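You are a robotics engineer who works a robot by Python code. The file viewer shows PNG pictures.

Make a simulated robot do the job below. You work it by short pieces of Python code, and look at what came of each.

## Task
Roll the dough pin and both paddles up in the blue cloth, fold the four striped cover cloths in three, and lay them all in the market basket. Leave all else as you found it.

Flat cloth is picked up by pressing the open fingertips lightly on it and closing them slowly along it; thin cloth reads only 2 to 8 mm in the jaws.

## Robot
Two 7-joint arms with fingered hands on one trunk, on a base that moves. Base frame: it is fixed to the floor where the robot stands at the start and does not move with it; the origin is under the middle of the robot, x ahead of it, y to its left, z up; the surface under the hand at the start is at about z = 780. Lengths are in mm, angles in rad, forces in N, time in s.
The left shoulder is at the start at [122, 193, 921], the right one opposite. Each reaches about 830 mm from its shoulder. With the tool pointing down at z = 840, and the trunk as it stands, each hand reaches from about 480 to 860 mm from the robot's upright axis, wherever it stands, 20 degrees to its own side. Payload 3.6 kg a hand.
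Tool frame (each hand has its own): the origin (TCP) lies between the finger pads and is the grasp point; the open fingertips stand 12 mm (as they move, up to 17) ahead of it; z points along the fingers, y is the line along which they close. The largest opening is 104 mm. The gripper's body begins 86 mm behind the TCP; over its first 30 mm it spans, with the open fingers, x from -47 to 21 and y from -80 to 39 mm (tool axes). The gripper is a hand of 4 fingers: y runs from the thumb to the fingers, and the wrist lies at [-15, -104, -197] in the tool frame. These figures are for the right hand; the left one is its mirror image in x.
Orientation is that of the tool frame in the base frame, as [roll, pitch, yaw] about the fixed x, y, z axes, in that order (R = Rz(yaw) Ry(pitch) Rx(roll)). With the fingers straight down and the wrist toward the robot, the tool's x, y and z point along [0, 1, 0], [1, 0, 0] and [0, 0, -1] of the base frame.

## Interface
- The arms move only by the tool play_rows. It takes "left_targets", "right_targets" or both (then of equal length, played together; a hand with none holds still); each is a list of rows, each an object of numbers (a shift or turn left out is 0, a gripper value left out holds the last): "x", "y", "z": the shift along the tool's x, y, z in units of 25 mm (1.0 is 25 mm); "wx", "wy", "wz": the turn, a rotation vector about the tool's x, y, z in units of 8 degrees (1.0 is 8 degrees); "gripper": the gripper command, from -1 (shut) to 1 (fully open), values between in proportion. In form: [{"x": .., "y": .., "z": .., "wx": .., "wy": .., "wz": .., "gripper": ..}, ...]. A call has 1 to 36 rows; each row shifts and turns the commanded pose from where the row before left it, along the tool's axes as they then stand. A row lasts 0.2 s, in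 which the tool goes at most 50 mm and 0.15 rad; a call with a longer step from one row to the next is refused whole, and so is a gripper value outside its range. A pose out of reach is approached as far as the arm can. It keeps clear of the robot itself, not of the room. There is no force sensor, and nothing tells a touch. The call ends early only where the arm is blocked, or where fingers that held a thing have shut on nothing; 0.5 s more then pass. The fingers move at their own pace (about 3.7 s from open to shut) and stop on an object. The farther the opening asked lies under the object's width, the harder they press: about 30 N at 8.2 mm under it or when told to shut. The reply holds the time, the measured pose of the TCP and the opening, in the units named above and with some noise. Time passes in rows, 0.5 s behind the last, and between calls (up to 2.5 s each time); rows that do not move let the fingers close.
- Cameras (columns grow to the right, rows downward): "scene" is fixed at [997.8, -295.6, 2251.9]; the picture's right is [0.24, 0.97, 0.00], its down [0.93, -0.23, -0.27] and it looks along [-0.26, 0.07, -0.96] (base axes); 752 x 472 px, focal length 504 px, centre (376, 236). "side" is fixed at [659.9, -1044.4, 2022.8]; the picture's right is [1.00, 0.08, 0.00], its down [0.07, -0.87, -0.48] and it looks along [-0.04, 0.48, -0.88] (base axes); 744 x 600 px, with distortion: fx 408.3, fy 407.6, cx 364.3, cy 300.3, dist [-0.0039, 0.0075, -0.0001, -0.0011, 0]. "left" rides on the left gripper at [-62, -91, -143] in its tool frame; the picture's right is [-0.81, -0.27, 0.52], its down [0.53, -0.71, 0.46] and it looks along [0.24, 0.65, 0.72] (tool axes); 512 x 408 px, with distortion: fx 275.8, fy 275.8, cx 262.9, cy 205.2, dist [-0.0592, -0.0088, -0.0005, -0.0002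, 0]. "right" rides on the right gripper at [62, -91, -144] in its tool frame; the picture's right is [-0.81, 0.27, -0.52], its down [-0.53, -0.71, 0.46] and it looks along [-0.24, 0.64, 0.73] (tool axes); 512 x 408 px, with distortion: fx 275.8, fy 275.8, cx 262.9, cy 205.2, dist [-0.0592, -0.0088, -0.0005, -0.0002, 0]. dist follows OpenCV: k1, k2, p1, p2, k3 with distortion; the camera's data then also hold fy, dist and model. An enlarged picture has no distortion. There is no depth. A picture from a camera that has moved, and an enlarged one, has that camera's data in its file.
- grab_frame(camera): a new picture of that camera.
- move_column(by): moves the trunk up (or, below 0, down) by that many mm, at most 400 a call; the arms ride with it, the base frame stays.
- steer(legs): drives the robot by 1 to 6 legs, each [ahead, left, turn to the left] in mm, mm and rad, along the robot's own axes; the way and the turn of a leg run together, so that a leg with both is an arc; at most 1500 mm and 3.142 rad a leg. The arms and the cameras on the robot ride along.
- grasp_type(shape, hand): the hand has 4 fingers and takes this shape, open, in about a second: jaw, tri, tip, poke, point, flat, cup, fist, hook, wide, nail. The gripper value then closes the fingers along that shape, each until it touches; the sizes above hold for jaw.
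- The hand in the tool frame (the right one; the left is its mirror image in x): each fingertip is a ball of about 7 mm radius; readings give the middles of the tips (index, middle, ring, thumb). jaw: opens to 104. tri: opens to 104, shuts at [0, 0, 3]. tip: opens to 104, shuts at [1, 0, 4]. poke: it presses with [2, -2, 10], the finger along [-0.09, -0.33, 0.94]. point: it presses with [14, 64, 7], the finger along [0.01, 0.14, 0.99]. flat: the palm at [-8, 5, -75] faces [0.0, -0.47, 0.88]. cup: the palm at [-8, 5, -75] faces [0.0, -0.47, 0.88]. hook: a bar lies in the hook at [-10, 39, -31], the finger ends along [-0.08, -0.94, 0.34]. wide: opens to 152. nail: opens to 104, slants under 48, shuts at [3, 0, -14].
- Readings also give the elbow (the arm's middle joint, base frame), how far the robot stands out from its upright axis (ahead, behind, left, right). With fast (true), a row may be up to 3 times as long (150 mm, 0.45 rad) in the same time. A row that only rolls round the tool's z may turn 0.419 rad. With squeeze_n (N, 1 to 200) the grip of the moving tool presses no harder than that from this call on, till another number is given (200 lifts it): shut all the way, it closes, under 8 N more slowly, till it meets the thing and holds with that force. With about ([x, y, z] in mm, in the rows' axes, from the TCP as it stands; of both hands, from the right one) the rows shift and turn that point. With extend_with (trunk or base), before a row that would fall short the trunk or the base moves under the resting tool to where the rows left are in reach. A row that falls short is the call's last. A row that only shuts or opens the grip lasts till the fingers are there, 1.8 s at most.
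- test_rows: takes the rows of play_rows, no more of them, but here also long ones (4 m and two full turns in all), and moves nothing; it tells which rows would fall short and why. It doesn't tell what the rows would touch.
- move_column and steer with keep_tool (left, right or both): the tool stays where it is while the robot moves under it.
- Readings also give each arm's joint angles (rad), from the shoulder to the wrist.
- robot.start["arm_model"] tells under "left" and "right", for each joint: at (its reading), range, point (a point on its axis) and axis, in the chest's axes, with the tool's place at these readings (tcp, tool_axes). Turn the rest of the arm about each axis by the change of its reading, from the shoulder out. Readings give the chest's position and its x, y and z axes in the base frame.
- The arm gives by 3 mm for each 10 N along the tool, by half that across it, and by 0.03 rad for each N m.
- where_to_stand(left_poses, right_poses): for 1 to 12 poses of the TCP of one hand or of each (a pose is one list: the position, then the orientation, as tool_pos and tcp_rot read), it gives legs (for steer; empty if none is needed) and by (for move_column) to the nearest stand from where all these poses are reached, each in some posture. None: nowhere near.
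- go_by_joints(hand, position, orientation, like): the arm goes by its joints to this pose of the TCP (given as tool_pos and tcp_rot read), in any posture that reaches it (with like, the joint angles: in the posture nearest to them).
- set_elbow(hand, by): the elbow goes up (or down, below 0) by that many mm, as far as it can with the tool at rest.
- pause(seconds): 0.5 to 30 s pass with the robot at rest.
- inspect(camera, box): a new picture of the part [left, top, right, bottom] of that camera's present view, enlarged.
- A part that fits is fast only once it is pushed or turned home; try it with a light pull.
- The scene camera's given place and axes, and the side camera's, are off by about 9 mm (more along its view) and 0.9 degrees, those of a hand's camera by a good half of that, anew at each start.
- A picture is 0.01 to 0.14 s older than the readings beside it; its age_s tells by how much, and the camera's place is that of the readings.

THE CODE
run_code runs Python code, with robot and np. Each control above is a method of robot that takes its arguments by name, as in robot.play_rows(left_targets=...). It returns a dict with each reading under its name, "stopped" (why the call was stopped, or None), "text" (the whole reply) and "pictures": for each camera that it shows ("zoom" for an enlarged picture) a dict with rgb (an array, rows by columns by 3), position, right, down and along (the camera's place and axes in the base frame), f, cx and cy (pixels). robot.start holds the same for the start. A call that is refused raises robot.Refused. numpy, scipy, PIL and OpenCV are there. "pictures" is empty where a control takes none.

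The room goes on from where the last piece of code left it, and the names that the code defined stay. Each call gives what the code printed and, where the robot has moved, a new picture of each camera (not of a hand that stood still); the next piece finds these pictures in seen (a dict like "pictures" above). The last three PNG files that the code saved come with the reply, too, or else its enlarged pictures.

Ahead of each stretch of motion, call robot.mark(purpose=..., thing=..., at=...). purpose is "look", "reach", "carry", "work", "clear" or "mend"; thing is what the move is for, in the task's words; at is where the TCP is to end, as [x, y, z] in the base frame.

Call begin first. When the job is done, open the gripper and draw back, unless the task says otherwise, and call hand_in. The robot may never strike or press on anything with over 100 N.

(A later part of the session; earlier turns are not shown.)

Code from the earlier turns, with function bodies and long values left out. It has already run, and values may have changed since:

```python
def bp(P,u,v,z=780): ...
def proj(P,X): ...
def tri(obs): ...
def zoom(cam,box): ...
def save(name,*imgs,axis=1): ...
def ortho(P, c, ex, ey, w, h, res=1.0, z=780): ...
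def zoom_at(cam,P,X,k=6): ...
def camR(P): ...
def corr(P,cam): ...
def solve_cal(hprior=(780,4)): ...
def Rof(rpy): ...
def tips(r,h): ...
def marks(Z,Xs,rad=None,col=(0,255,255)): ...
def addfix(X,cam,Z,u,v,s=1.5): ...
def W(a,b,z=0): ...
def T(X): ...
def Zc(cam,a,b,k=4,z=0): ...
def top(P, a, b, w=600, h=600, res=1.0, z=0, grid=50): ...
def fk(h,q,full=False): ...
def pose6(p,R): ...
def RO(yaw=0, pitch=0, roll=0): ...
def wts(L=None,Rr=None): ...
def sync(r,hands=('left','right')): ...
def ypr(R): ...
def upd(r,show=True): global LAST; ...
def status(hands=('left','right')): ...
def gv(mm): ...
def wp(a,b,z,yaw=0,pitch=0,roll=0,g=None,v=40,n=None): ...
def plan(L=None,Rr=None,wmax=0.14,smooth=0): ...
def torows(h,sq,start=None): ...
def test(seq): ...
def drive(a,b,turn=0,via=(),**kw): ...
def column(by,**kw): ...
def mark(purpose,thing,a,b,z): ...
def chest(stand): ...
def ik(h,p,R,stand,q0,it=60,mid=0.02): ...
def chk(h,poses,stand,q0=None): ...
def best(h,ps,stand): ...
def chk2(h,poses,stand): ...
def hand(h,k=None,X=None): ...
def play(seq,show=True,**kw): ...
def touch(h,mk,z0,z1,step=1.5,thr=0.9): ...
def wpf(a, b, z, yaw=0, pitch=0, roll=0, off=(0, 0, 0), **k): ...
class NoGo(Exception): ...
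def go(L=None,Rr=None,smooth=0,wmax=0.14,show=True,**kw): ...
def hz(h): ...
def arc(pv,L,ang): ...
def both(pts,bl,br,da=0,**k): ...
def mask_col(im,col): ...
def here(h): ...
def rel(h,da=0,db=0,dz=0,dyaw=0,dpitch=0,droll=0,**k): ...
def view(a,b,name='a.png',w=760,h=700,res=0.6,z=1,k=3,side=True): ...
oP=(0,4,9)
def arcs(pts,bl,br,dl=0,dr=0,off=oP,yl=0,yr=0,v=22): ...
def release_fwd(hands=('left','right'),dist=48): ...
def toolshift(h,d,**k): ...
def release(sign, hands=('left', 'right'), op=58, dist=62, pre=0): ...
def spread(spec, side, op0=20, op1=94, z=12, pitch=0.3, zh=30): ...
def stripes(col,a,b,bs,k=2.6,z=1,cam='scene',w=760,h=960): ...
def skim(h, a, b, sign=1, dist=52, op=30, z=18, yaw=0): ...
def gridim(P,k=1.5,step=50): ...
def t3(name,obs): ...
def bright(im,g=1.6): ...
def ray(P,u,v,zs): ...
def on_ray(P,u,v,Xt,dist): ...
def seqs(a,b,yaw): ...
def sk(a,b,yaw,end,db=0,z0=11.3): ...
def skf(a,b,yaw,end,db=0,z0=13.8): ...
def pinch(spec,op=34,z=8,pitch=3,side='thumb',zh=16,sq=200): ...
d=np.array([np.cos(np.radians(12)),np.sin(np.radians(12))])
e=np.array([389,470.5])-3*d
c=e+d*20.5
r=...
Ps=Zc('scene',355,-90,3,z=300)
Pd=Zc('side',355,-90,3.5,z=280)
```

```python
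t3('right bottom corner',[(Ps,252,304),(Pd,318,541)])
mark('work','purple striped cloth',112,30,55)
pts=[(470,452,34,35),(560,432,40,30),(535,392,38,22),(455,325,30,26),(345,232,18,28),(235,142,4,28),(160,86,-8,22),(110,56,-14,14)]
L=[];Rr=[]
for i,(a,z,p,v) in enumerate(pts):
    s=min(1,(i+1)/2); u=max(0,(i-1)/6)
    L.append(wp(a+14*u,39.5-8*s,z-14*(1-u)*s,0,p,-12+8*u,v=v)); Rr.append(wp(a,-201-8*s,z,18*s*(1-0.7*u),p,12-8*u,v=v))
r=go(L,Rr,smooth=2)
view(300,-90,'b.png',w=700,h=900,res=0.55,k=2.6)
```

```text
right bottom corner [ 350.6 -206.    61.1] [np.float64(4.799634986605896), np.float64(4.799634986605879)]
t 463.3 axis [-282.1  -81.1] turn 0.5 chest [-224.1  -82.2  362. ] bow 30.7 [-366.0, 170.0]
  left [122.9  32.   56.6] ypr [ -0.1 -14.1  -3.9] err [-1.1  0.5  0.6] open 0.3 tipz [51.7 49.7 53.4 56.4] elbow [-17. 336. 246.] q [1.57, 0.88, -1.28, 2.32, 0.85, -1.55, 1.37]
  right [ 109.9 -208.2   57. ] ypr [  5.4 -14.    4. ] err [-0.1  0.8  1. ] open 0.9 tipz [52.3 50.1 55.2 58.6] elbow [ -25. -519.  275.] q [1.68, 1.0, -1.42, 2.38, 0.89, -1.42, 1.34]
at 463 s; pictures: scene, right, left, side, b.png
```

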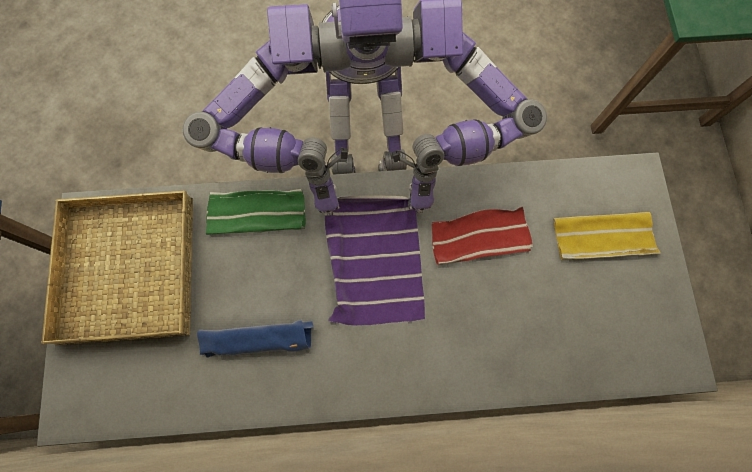

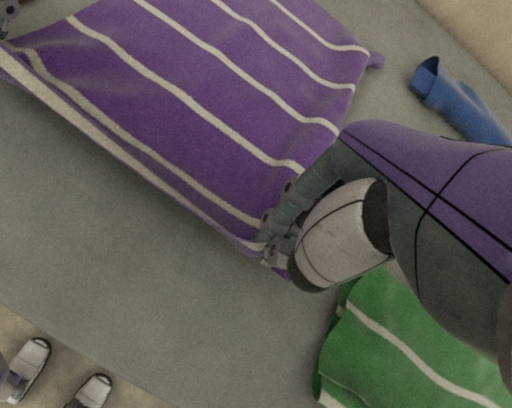

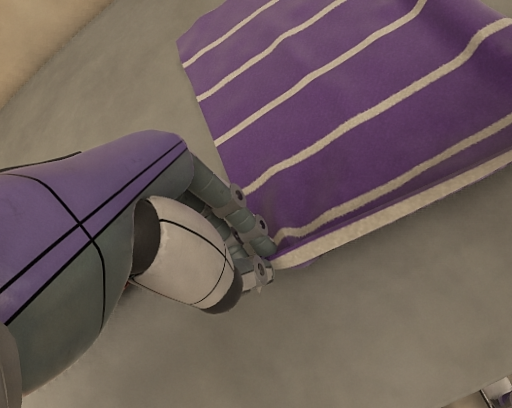

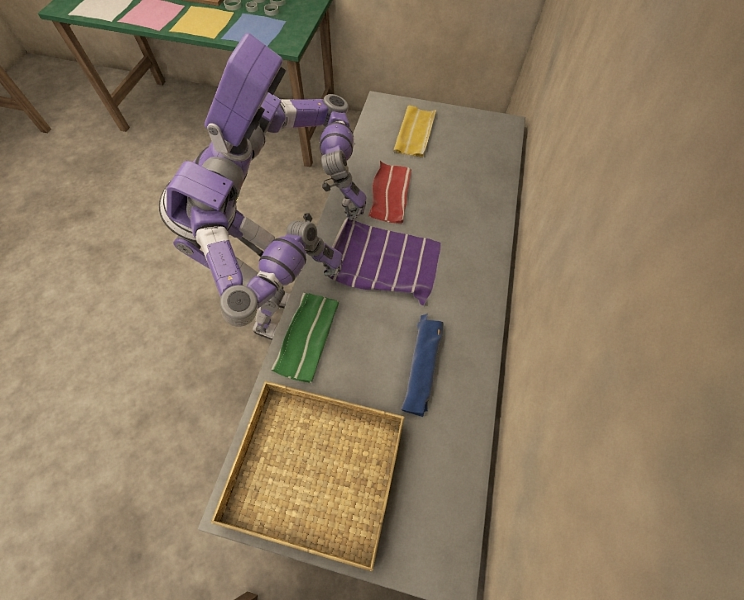

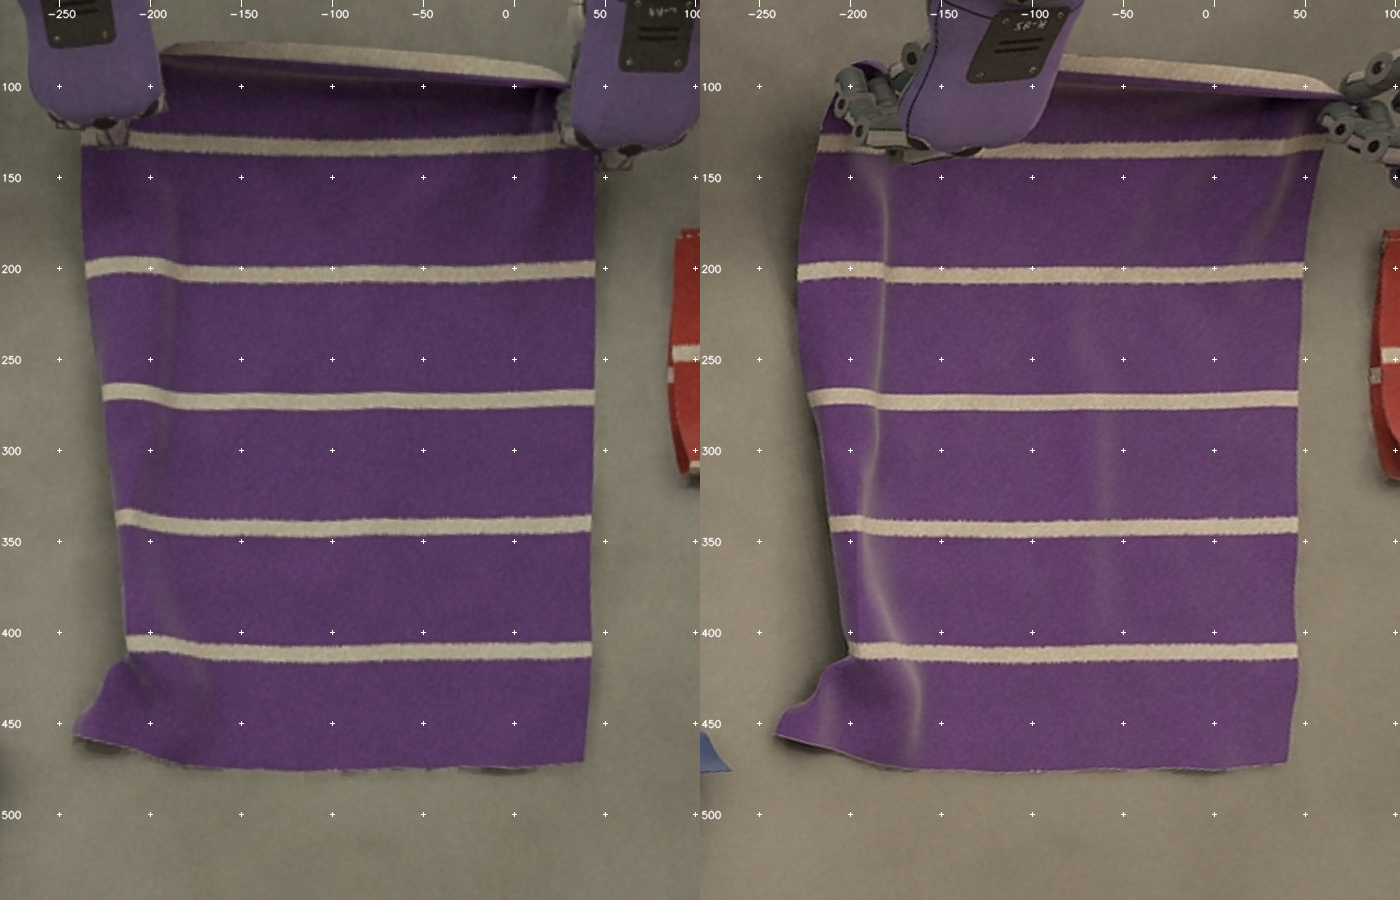

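```python
Pd=Zc('side',330,-210,6,z=5); Pr=corr(zoom('right',[250,30,410,158]),'right'); Ps=Zc('scene',330,-200,5,z=5)
save('a.png',bright(gridim(Pd,1.3),1.5),bright(gridim(Pr,1.7),1.5)); save('b.png',bright(gridim(Ps,1.3),1.5))
```

```text
at 463 s; pictures: a.png, b.png
```

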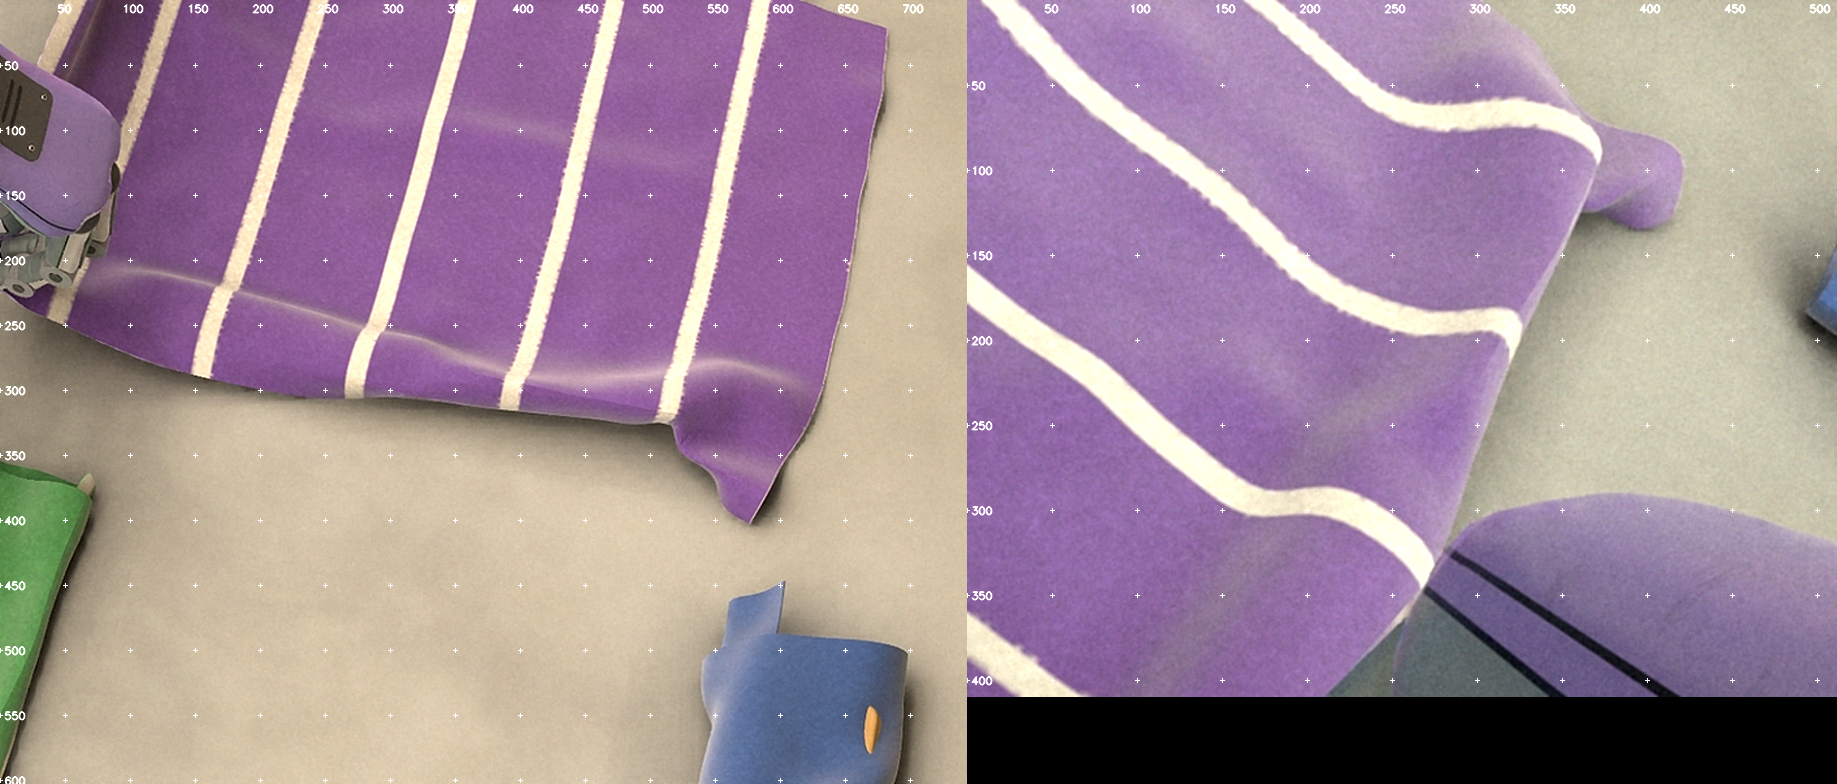

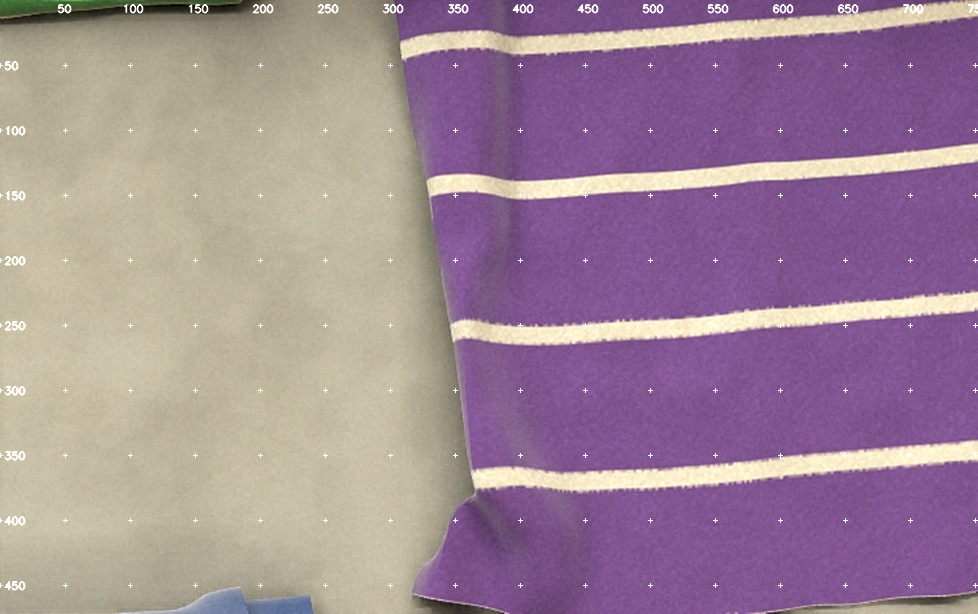

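```python
mark('work','purple striped cloth',276,31,23)
pr=[(140,78,-14),(180,95,-13),(222,84,-11),(261,51,-8,17),(293,14,-5,12)]
pl=[(148,70,-14),(184,84,-13),(220,74,-11),(253,46,-8,17),(279,14,-5,12)]
L=[wpf(p[0],31,p[1],0,p[2],-2,off=oP,v=p[3] if len(p)>3 else 20) for p in pl]
Rr=[wpf(p[0],-209,p[1],2,p[2],2,off=oP,v=p[3] if len(p)>3 else 20) for p in pr]
r=go(L,Rr,smooth=1)
view(320,-90,'b.png',w=700,h=640,res=0.55,k=2.8)
Pl=hand('left');Pr=hand('right')
save('c.png',top(Pr,260,-150,600,400,0.4,z=4,grid=25),top(Pl,260,-30,600,400,0.4,z=4,grid=25))
```

```text
t 467.4 axis [-282.  -81.] turn 0.5 chest [-224.2  -82.2  361.9] bow 30.7 [-366.0, 170.0]
  left [275.3  32.1  23.1] ypr [-0.  -5.2 -2.2] err [-0.5  0.8 -0.2] open 0.0 tipz [17.7 17.8 20.9 21.3] elbow [ 20. 289. 233.] q [1.6, 0.69, -1.3, 1.8, 0.71, -1.29, 1.12]
  right [ 288.8 -207.7   24.5] ypr [ 2.  -5.2  1.9] err [-1.   1.7  1.2] open 0.9 tipz [20.6 18.5 23.9 26.3] elbow [  29. -462.  260.] q [1.72, 0.74, -1.44, 1.76, 0.79, -1.18, 1.11]
at 467 s; pictures: scene, right, left, side, b.png, c.png
```

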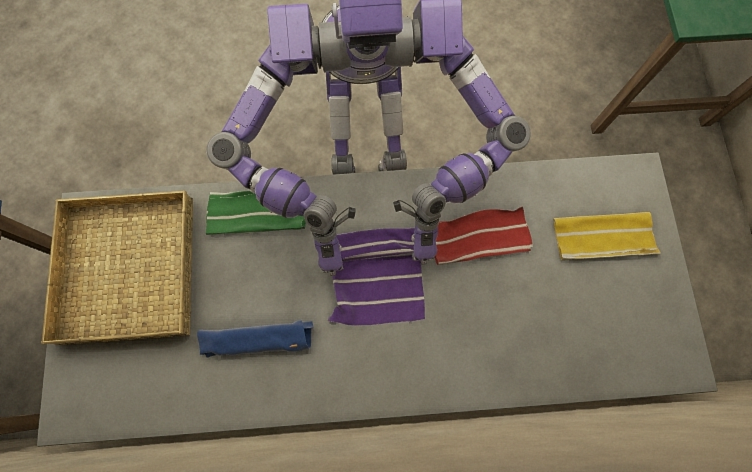

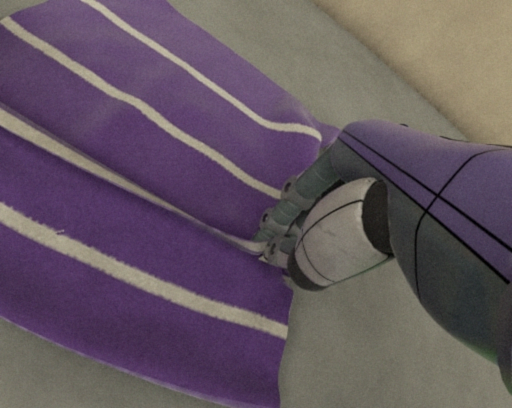

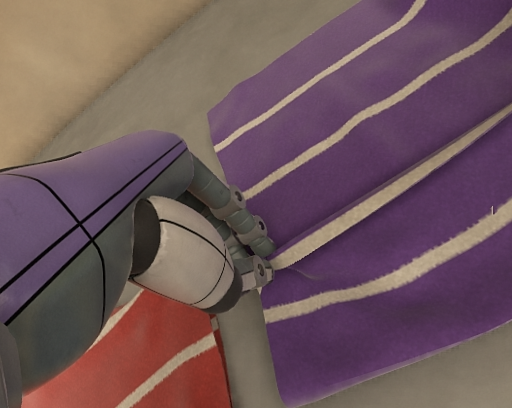

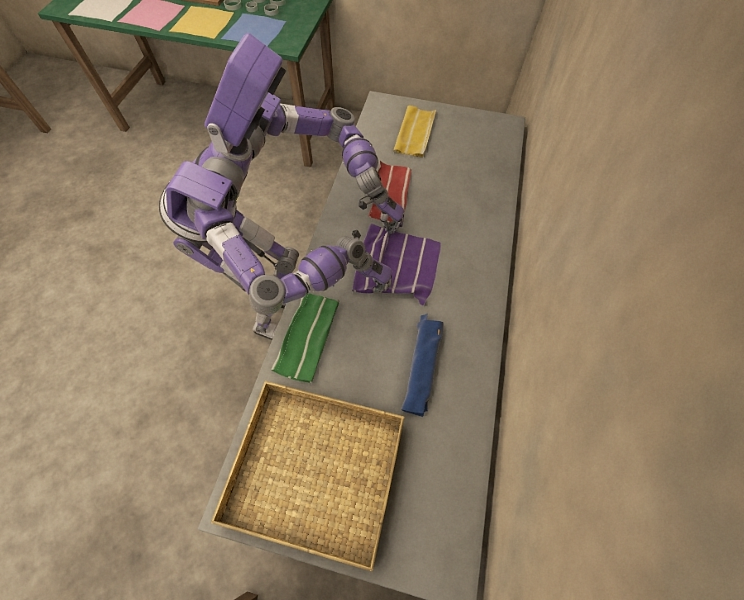

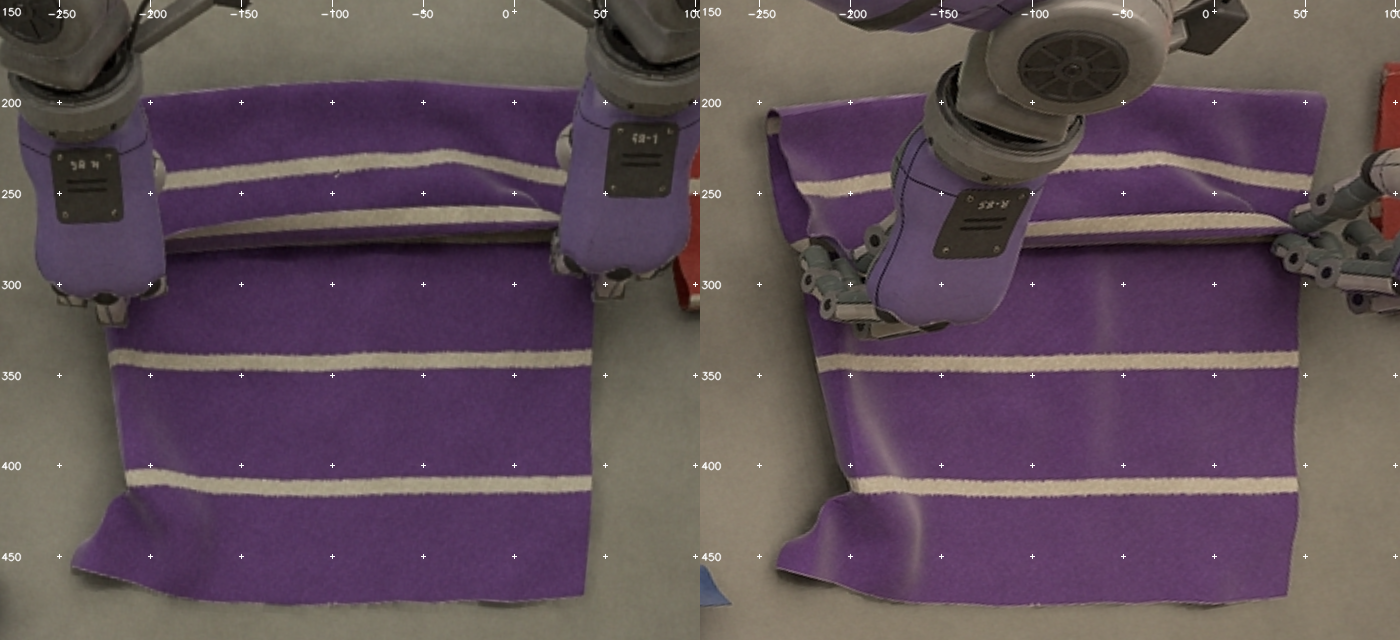

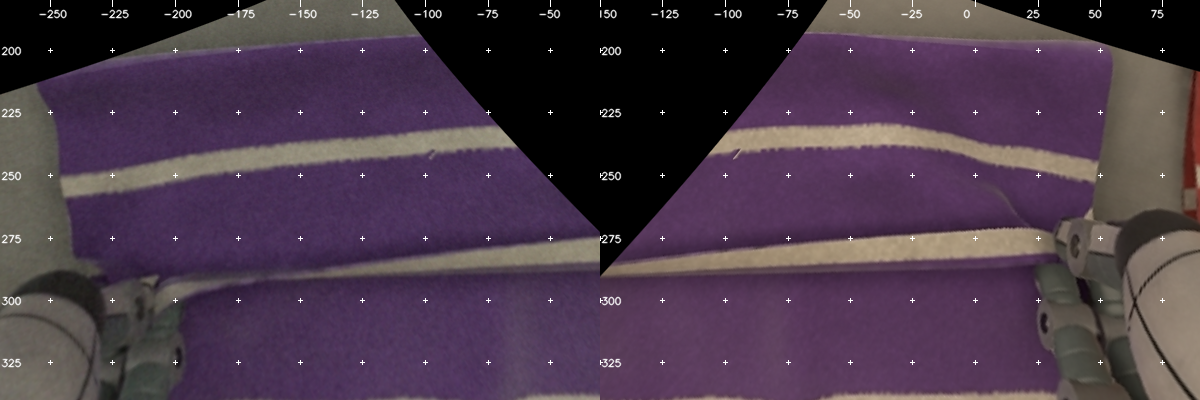

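```python
mark('work','purple striped cloth',350,18,22)
L=skf(292,30,0,330,db=-12,z0=12.5)[:-1]+[wp(400,10,45,0,3,g=42,v=22)]
Rr=skf(301,-208,0,330,db=6,z0=14)[:-1]+[wp(400,-205,55,0,3,g=42,v=22)]
r=go(L,Rr)
view(330,-90,'b.png',w=700,h=640,res=0.55,k=2.8)
Pl=hand('left');Pr=hand('right')
save('c.png',top(Pr,400,-170,600,500,0.4,z=2,grid=25),top(Pl,400,-30,600,500,0.4,z=2,grid=25))
```

```text
t 471.4 axis [-282.1  -81.1] turn 0.5 chest [-224.3  -82.3  362.3] bow 30.6 [-366.0, 170.0]
  left [399.3  10.3  45.5] ypr [-0.1  2.8  0.2] err [-0.7  0.3  0.5] open 40.9 tipz [43.1 43.  47.4 41.2] elbow [ 68. 216. 249.] q [1.72, 0.43, -1.31, 1.29, 0.66, -1.11, 0.95]
  right [ 399.4 -204.2   56. ] ypr [-0.1  3.1  0.1] err [-0.6  0.8  1. ] open 42.3 tipz [53.5 54.  57.6 51.6] elbow [  66. -409.  271.] q [1.8, 0.54, -1.41, 1.36, 0.75, -1.06, 0.98]
at 471 s; pictures: scene, right, left, side, b.png, c.png
```

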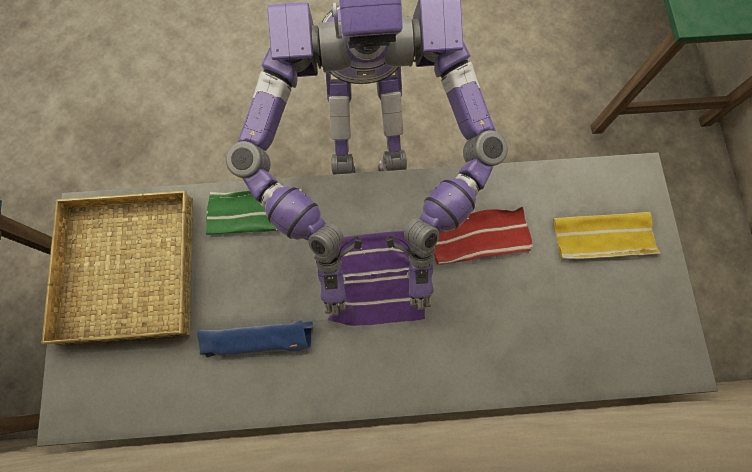

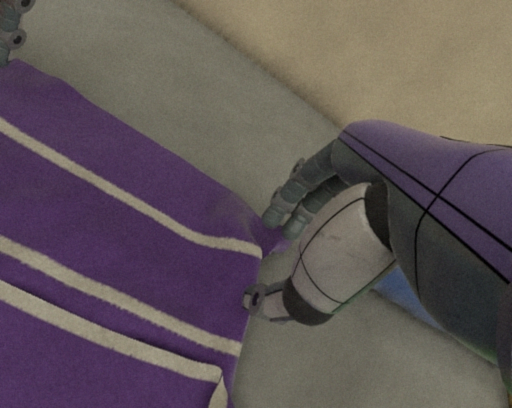

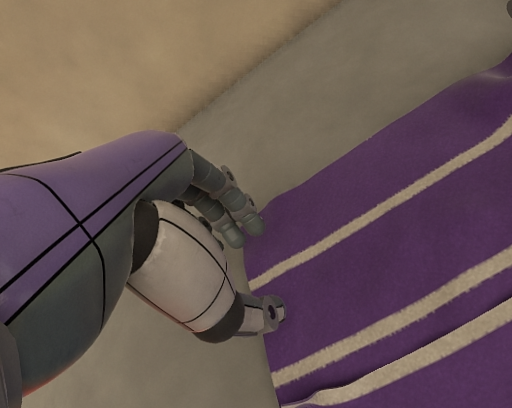

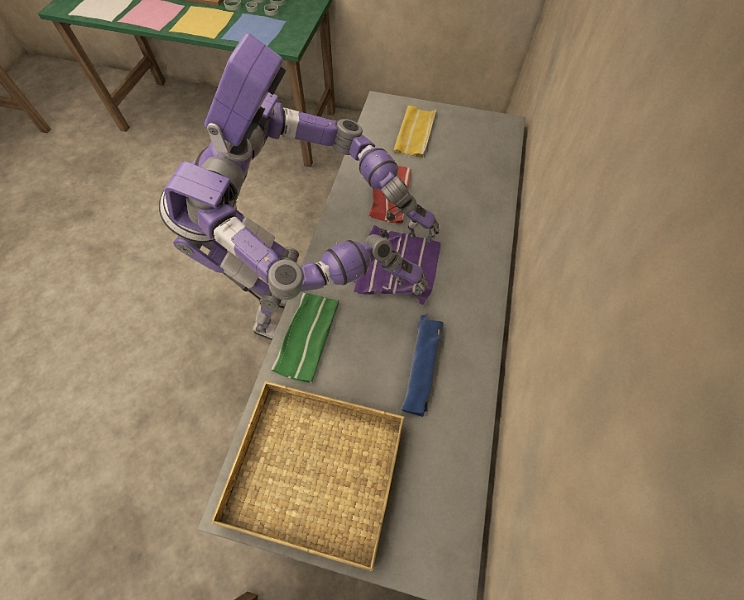

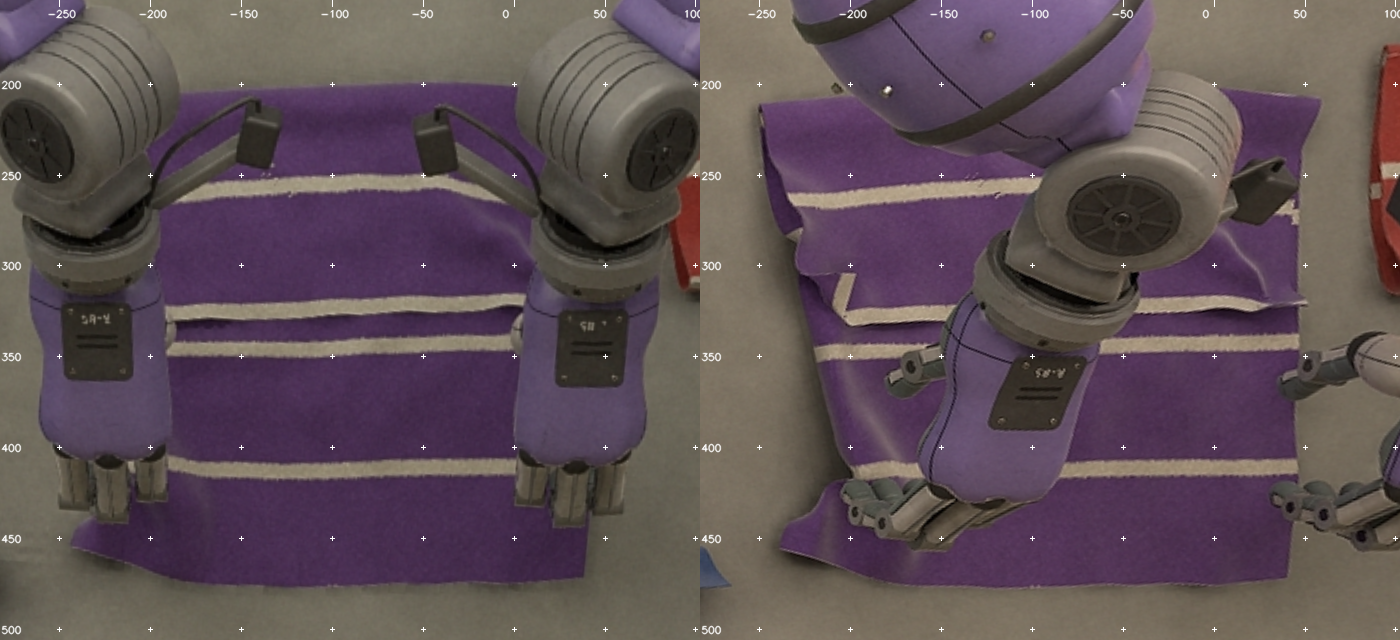

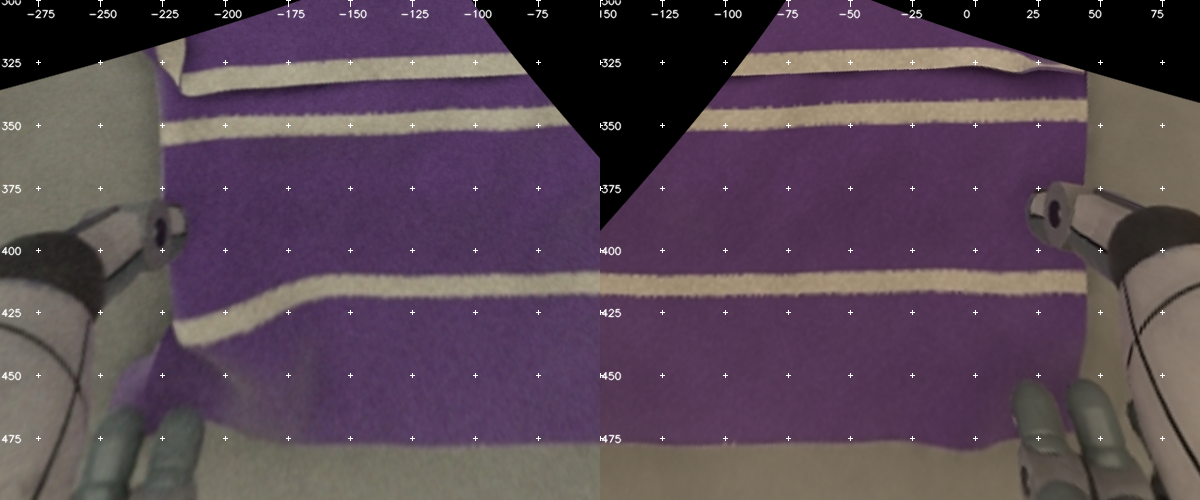

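```python
mark('reach','purple striped cloth',448,-202,8)
r=go([wp(452,8,28,0,2,g=42,v=22)],[wp(449.5,-202.5,36,-6,2,g=42,v=22)],show=False)
r=pinch({'left':(473.5,8,0),'right':(471,-205,-6)},op=42,z=7.5,pitch=2,side='fingers')
mark('work','purple striped cloth',425,-222,80)
r=go([rel('left',da=1,dz=14,v=7),wp(428,10,78,0,5,v=15)],[rel('right',da=1,dz=14,v=7),wp(432,-218,78,0,5,v=15)])
save('a.png',bright(hz('right')['rgb'],1.3),bright(hz('left')['rgb'],1.3))
view(330,-90,'b.png',w=700,h=640,res=0.55,k=2.8)
```

```text
t 477.1 axis [-282.1  -81.1] turn 0.5 chest [-224.8  -82.1  362.7] bow 30.6 [-366.0, 170.0]
  left [431.5   9.   10. ] ypr [-0.   2.1 -0.1] err [-0.5  1.   1.5] open 8.1 tipz [ 7.3  8.4 10.5  9.6] elbow [ 77. 176. 243.] q [1.72, 0.29, -1.32, 0.98, 0.7, -0.96, 0.83]
  right [ 429.1 -200.4   11.5] ypr [-5.9  2.  -0.1] err [-0.6  0.2  3. ] open 6.1 tipz [ 8.5  9.3 11.4 13.5] elbow [  80. -361.  255.] q [1.76, 0.38, -1.43, 1.05, 0.72, -0.98, 1.0]
left [[-3.4, 12.0, 3.1], [9.8, 7.9, 1.9], [28.4, 7.7, -0.3], [-1.3, -1.9, 0.3]]
right [[7.1, 12.0, 3.4], [-10.1, 7.6, 2.5], [-28.1, 7.2, 0.4], [3.2, 3.6, -1.9]]
t 479.1 axis [-282.1  -81.1] turn 0.5 chest [-224.3  -82.3  362.4] bow 30.6 [-366.0, 170.0]
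  left [427.    8.2  78.6] ypr [-0.4  5.  -0.1] err [-1.  -1.8  0.6] open 6.7 tipz [77.  77.2 79.  78.7] elbow [ 77. 203. 264.] q [1.78, 0.38, -1.28, 1.2, 0.69, -1.09, 0.87]
  right [ 431.  -214.9   79.4] ypr [0.  5.1 0.3] err [-1.   3.1  1.4] open 2.9 tipz [77.1 78.3 79.2 82.1] elbow [  74. -398.  284.] q [1.85, 0.51, -1.41, 1.23, 0.8, -1.0, 0.89]
at 479 s; pictures: scene, right, left, side, a.png, b.png
```

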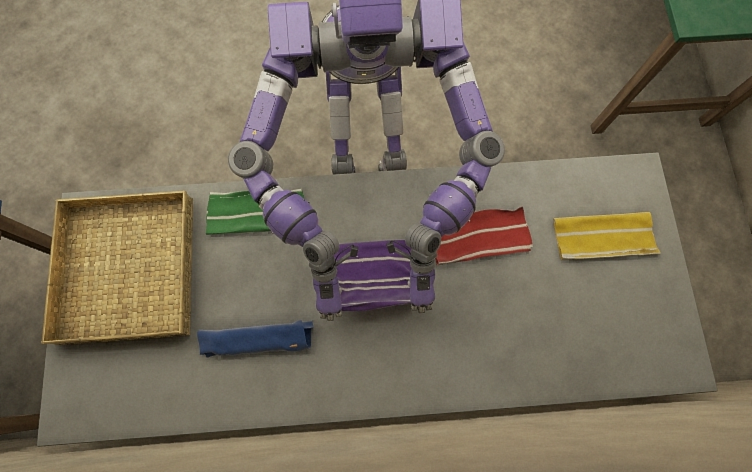

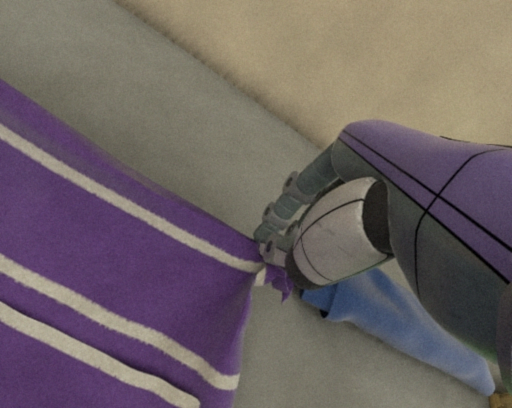

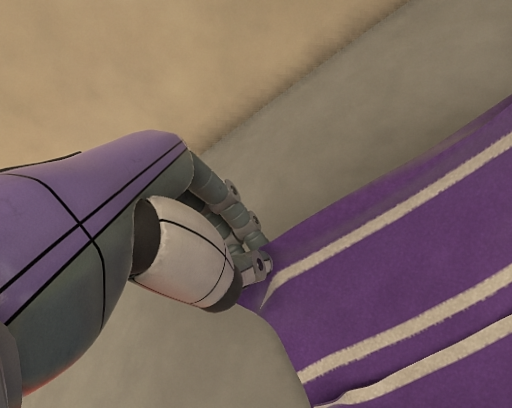

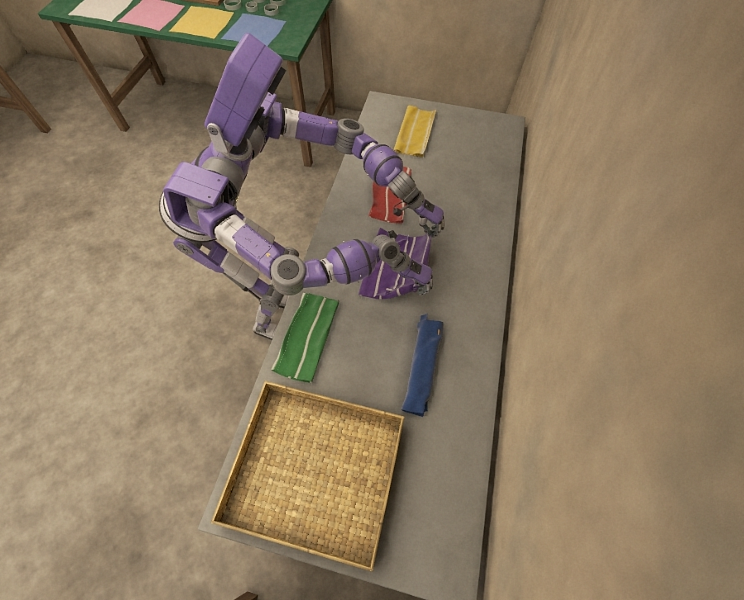

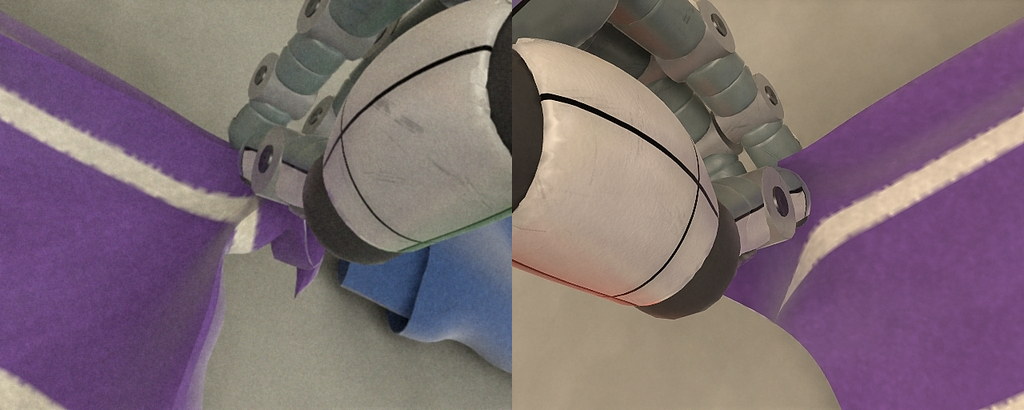

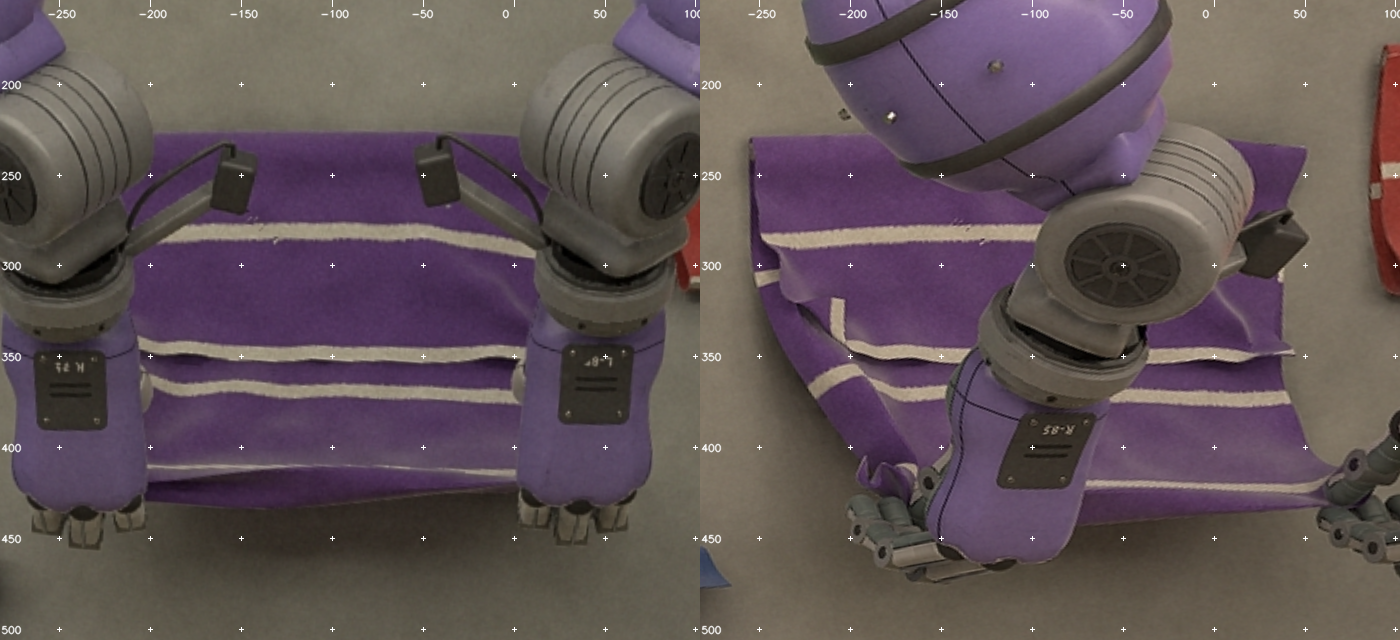

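```python
mark('work','purple striped cloth',310,7,23)
pts=[(404,78,6),(374,74,6),(347,52,3),(326,30,-2,14),(313,14,-6,9)]
L=[wpf(p[0]-2,7,p[1],0,p[2],off=oP,v=p[3] if len(p)>3 else 18) for p in pts]
Rr=[wpf(p[0],-214,p[1],0,p[2],off=oP,v=p[3] if len(p)>3 else 18) for p in pts]
r=go(L,Rr,smooth=1)
view(310,-100,'b.png',w=700,h=460,res=0.55,k=3)
```

```text
t 482.1 axis [-282.1  -81.1] turn 0.5 chest [-224.2  -82.1  361.4] bow 30.7 [-366.0, 170.0]
  left [307.8   7.9  23.9] ypr [-0.  -6.3  0.2] err [-0.2  0.9  0.5] open 2.6 tipz [19.2 22.4 22.9 23.2] elbow [ 48. 250. 238.] q [1.67, 0.55, -1.33, 1.61, 0.74, -1.31, 1.06]
  right [ 309.5 -213.3   24.9] ypr [-0.  -6.  -0.3] err [-0.5  0.7  1.5] open 2.9 tipz [20.2 23.  24.  26.9] elbow [  41. -447.  263.] q [1.74, 0.68, -1.44, 1.65, 0.81, -1.21, 1.07]
at 482 s; pictures: scene, right, left, side, b.png
```

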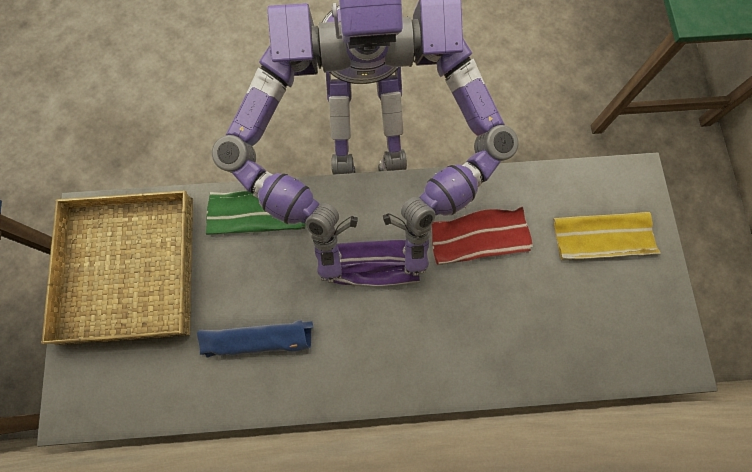

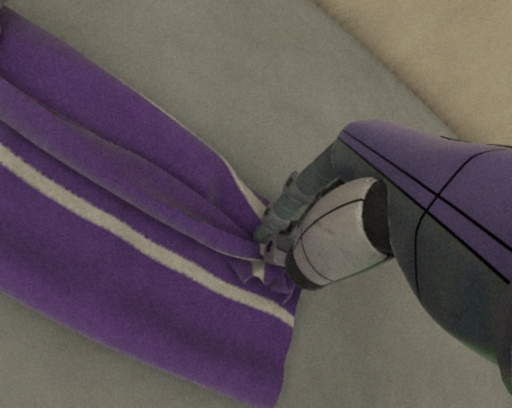

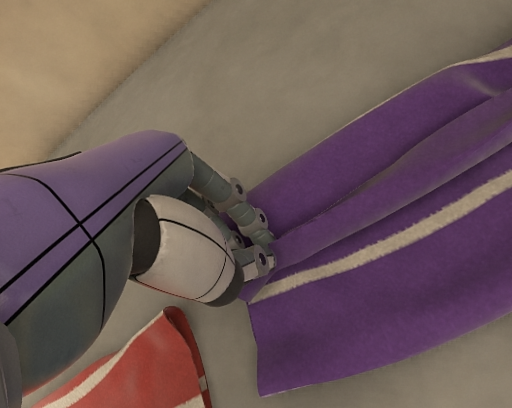

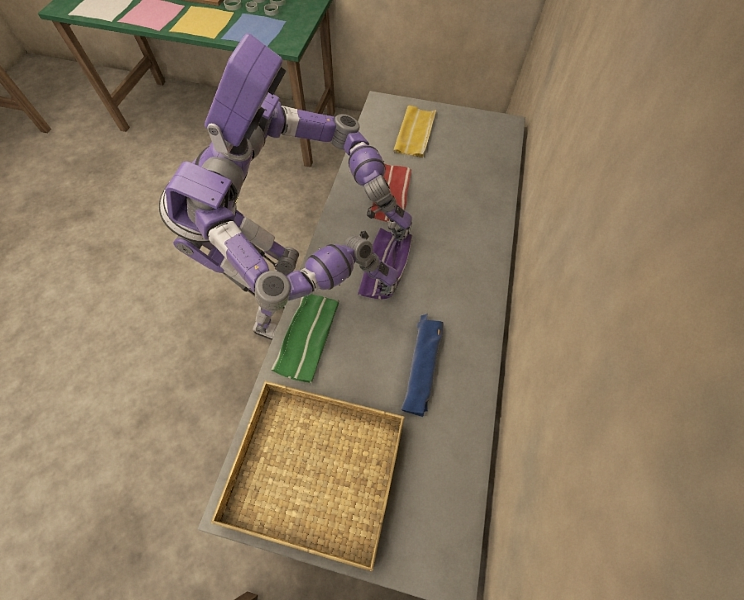

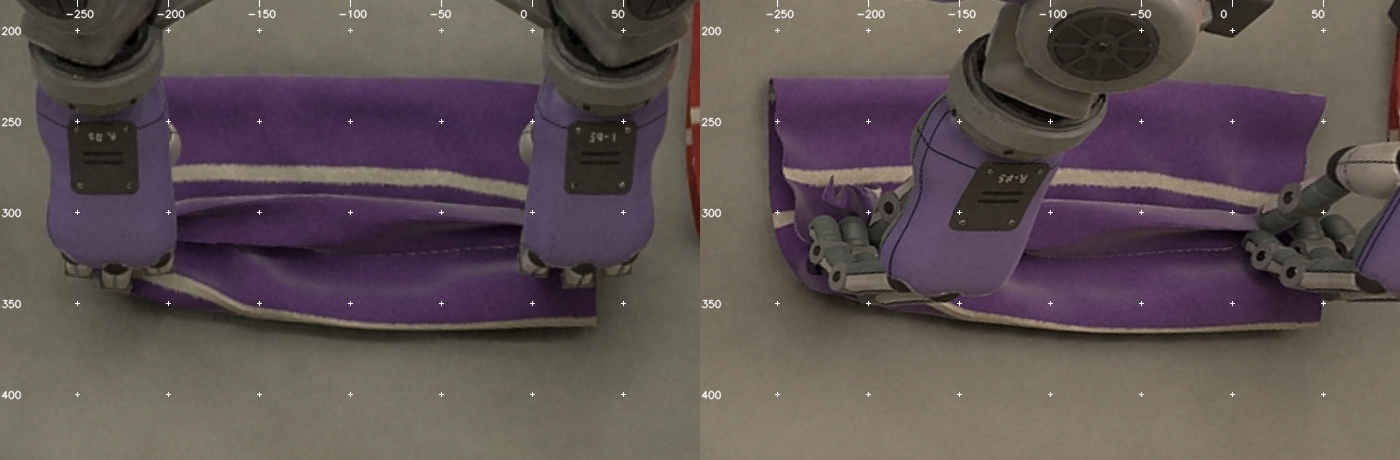

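```python
Pd=Zc('side',305,-215,10,z=10); Ps=Zc('scene',315,-205,9,z=10)
save('a.png',bright(Pd['rgb'],1.5),bright(Ps['rgb'],1.5)); save('b.png',bright(hz('right')['rgb'],1.4),bright(corr(zoom('left',[384,20,512,122]),'left')['rgb'],1.4))
```

```text
at 482 s; pictures: a.png, b.png
```

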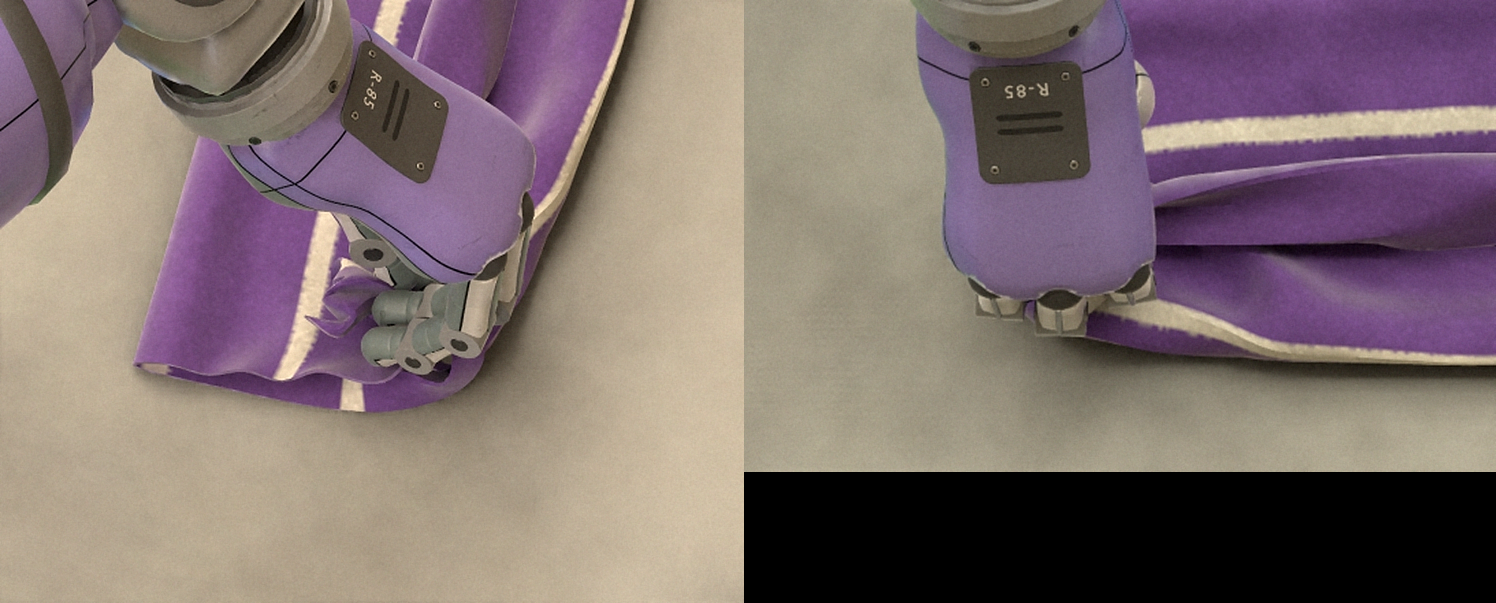

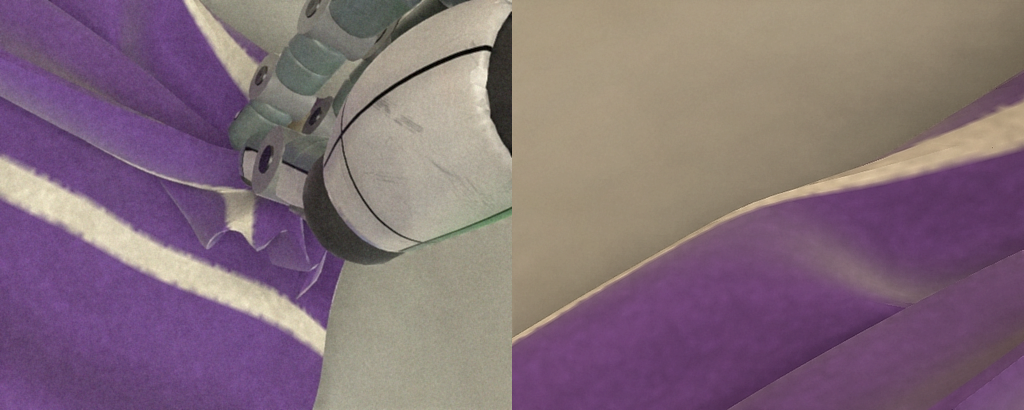

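```python
mark('work','purple striped cloth',205,5,24)
r=go(sk(316,5,0,240,db=0,z0=12.6),sk(318,-210,0,236,db=-8,z0=13.2))
view(295,-100,'b.png',w=700,h=460,res=0.55,k=3)
Pd=Zc('side',295,-215,10,z=10); Ps=Zc('scene',295,-205,9,z=10)
save('a.png',bright(Pd['rgb'],1.5),bright(Ps['rgb'],1.5))
```

```text
t 487.1 axis [-282.  -81.] turn 0.5 chest [-224.1  -82.2  362.3] bow 30.6 [-366.0, 170.0]
  left [189.8   6.2  58.2] ypr [ 0.1 -6.1 -0.2] err [-0.8  1.2  1.3] open 32.8 tipz [52.4 52.2 54.9 58.3] elbow [ 18. 296. 239.] q [1.62, 0.72, -1.32, 2.14, 0.7, -1.57, 1.32]
  right [ 185.9 -218.2   58.2] ypr [-0.1 -6.1 -0.2] err [-0.7 -0.2  1.3] open 35.7 tipz [51.6 52.3 55.  57.9] elbow [  -3. -501.  276.] q [1.72, 0.91, -1.45, 2.21, 0.75, -1.43, 1.33]
at 487 s; pictures: scene, right, left, side, b.png, a.png
```

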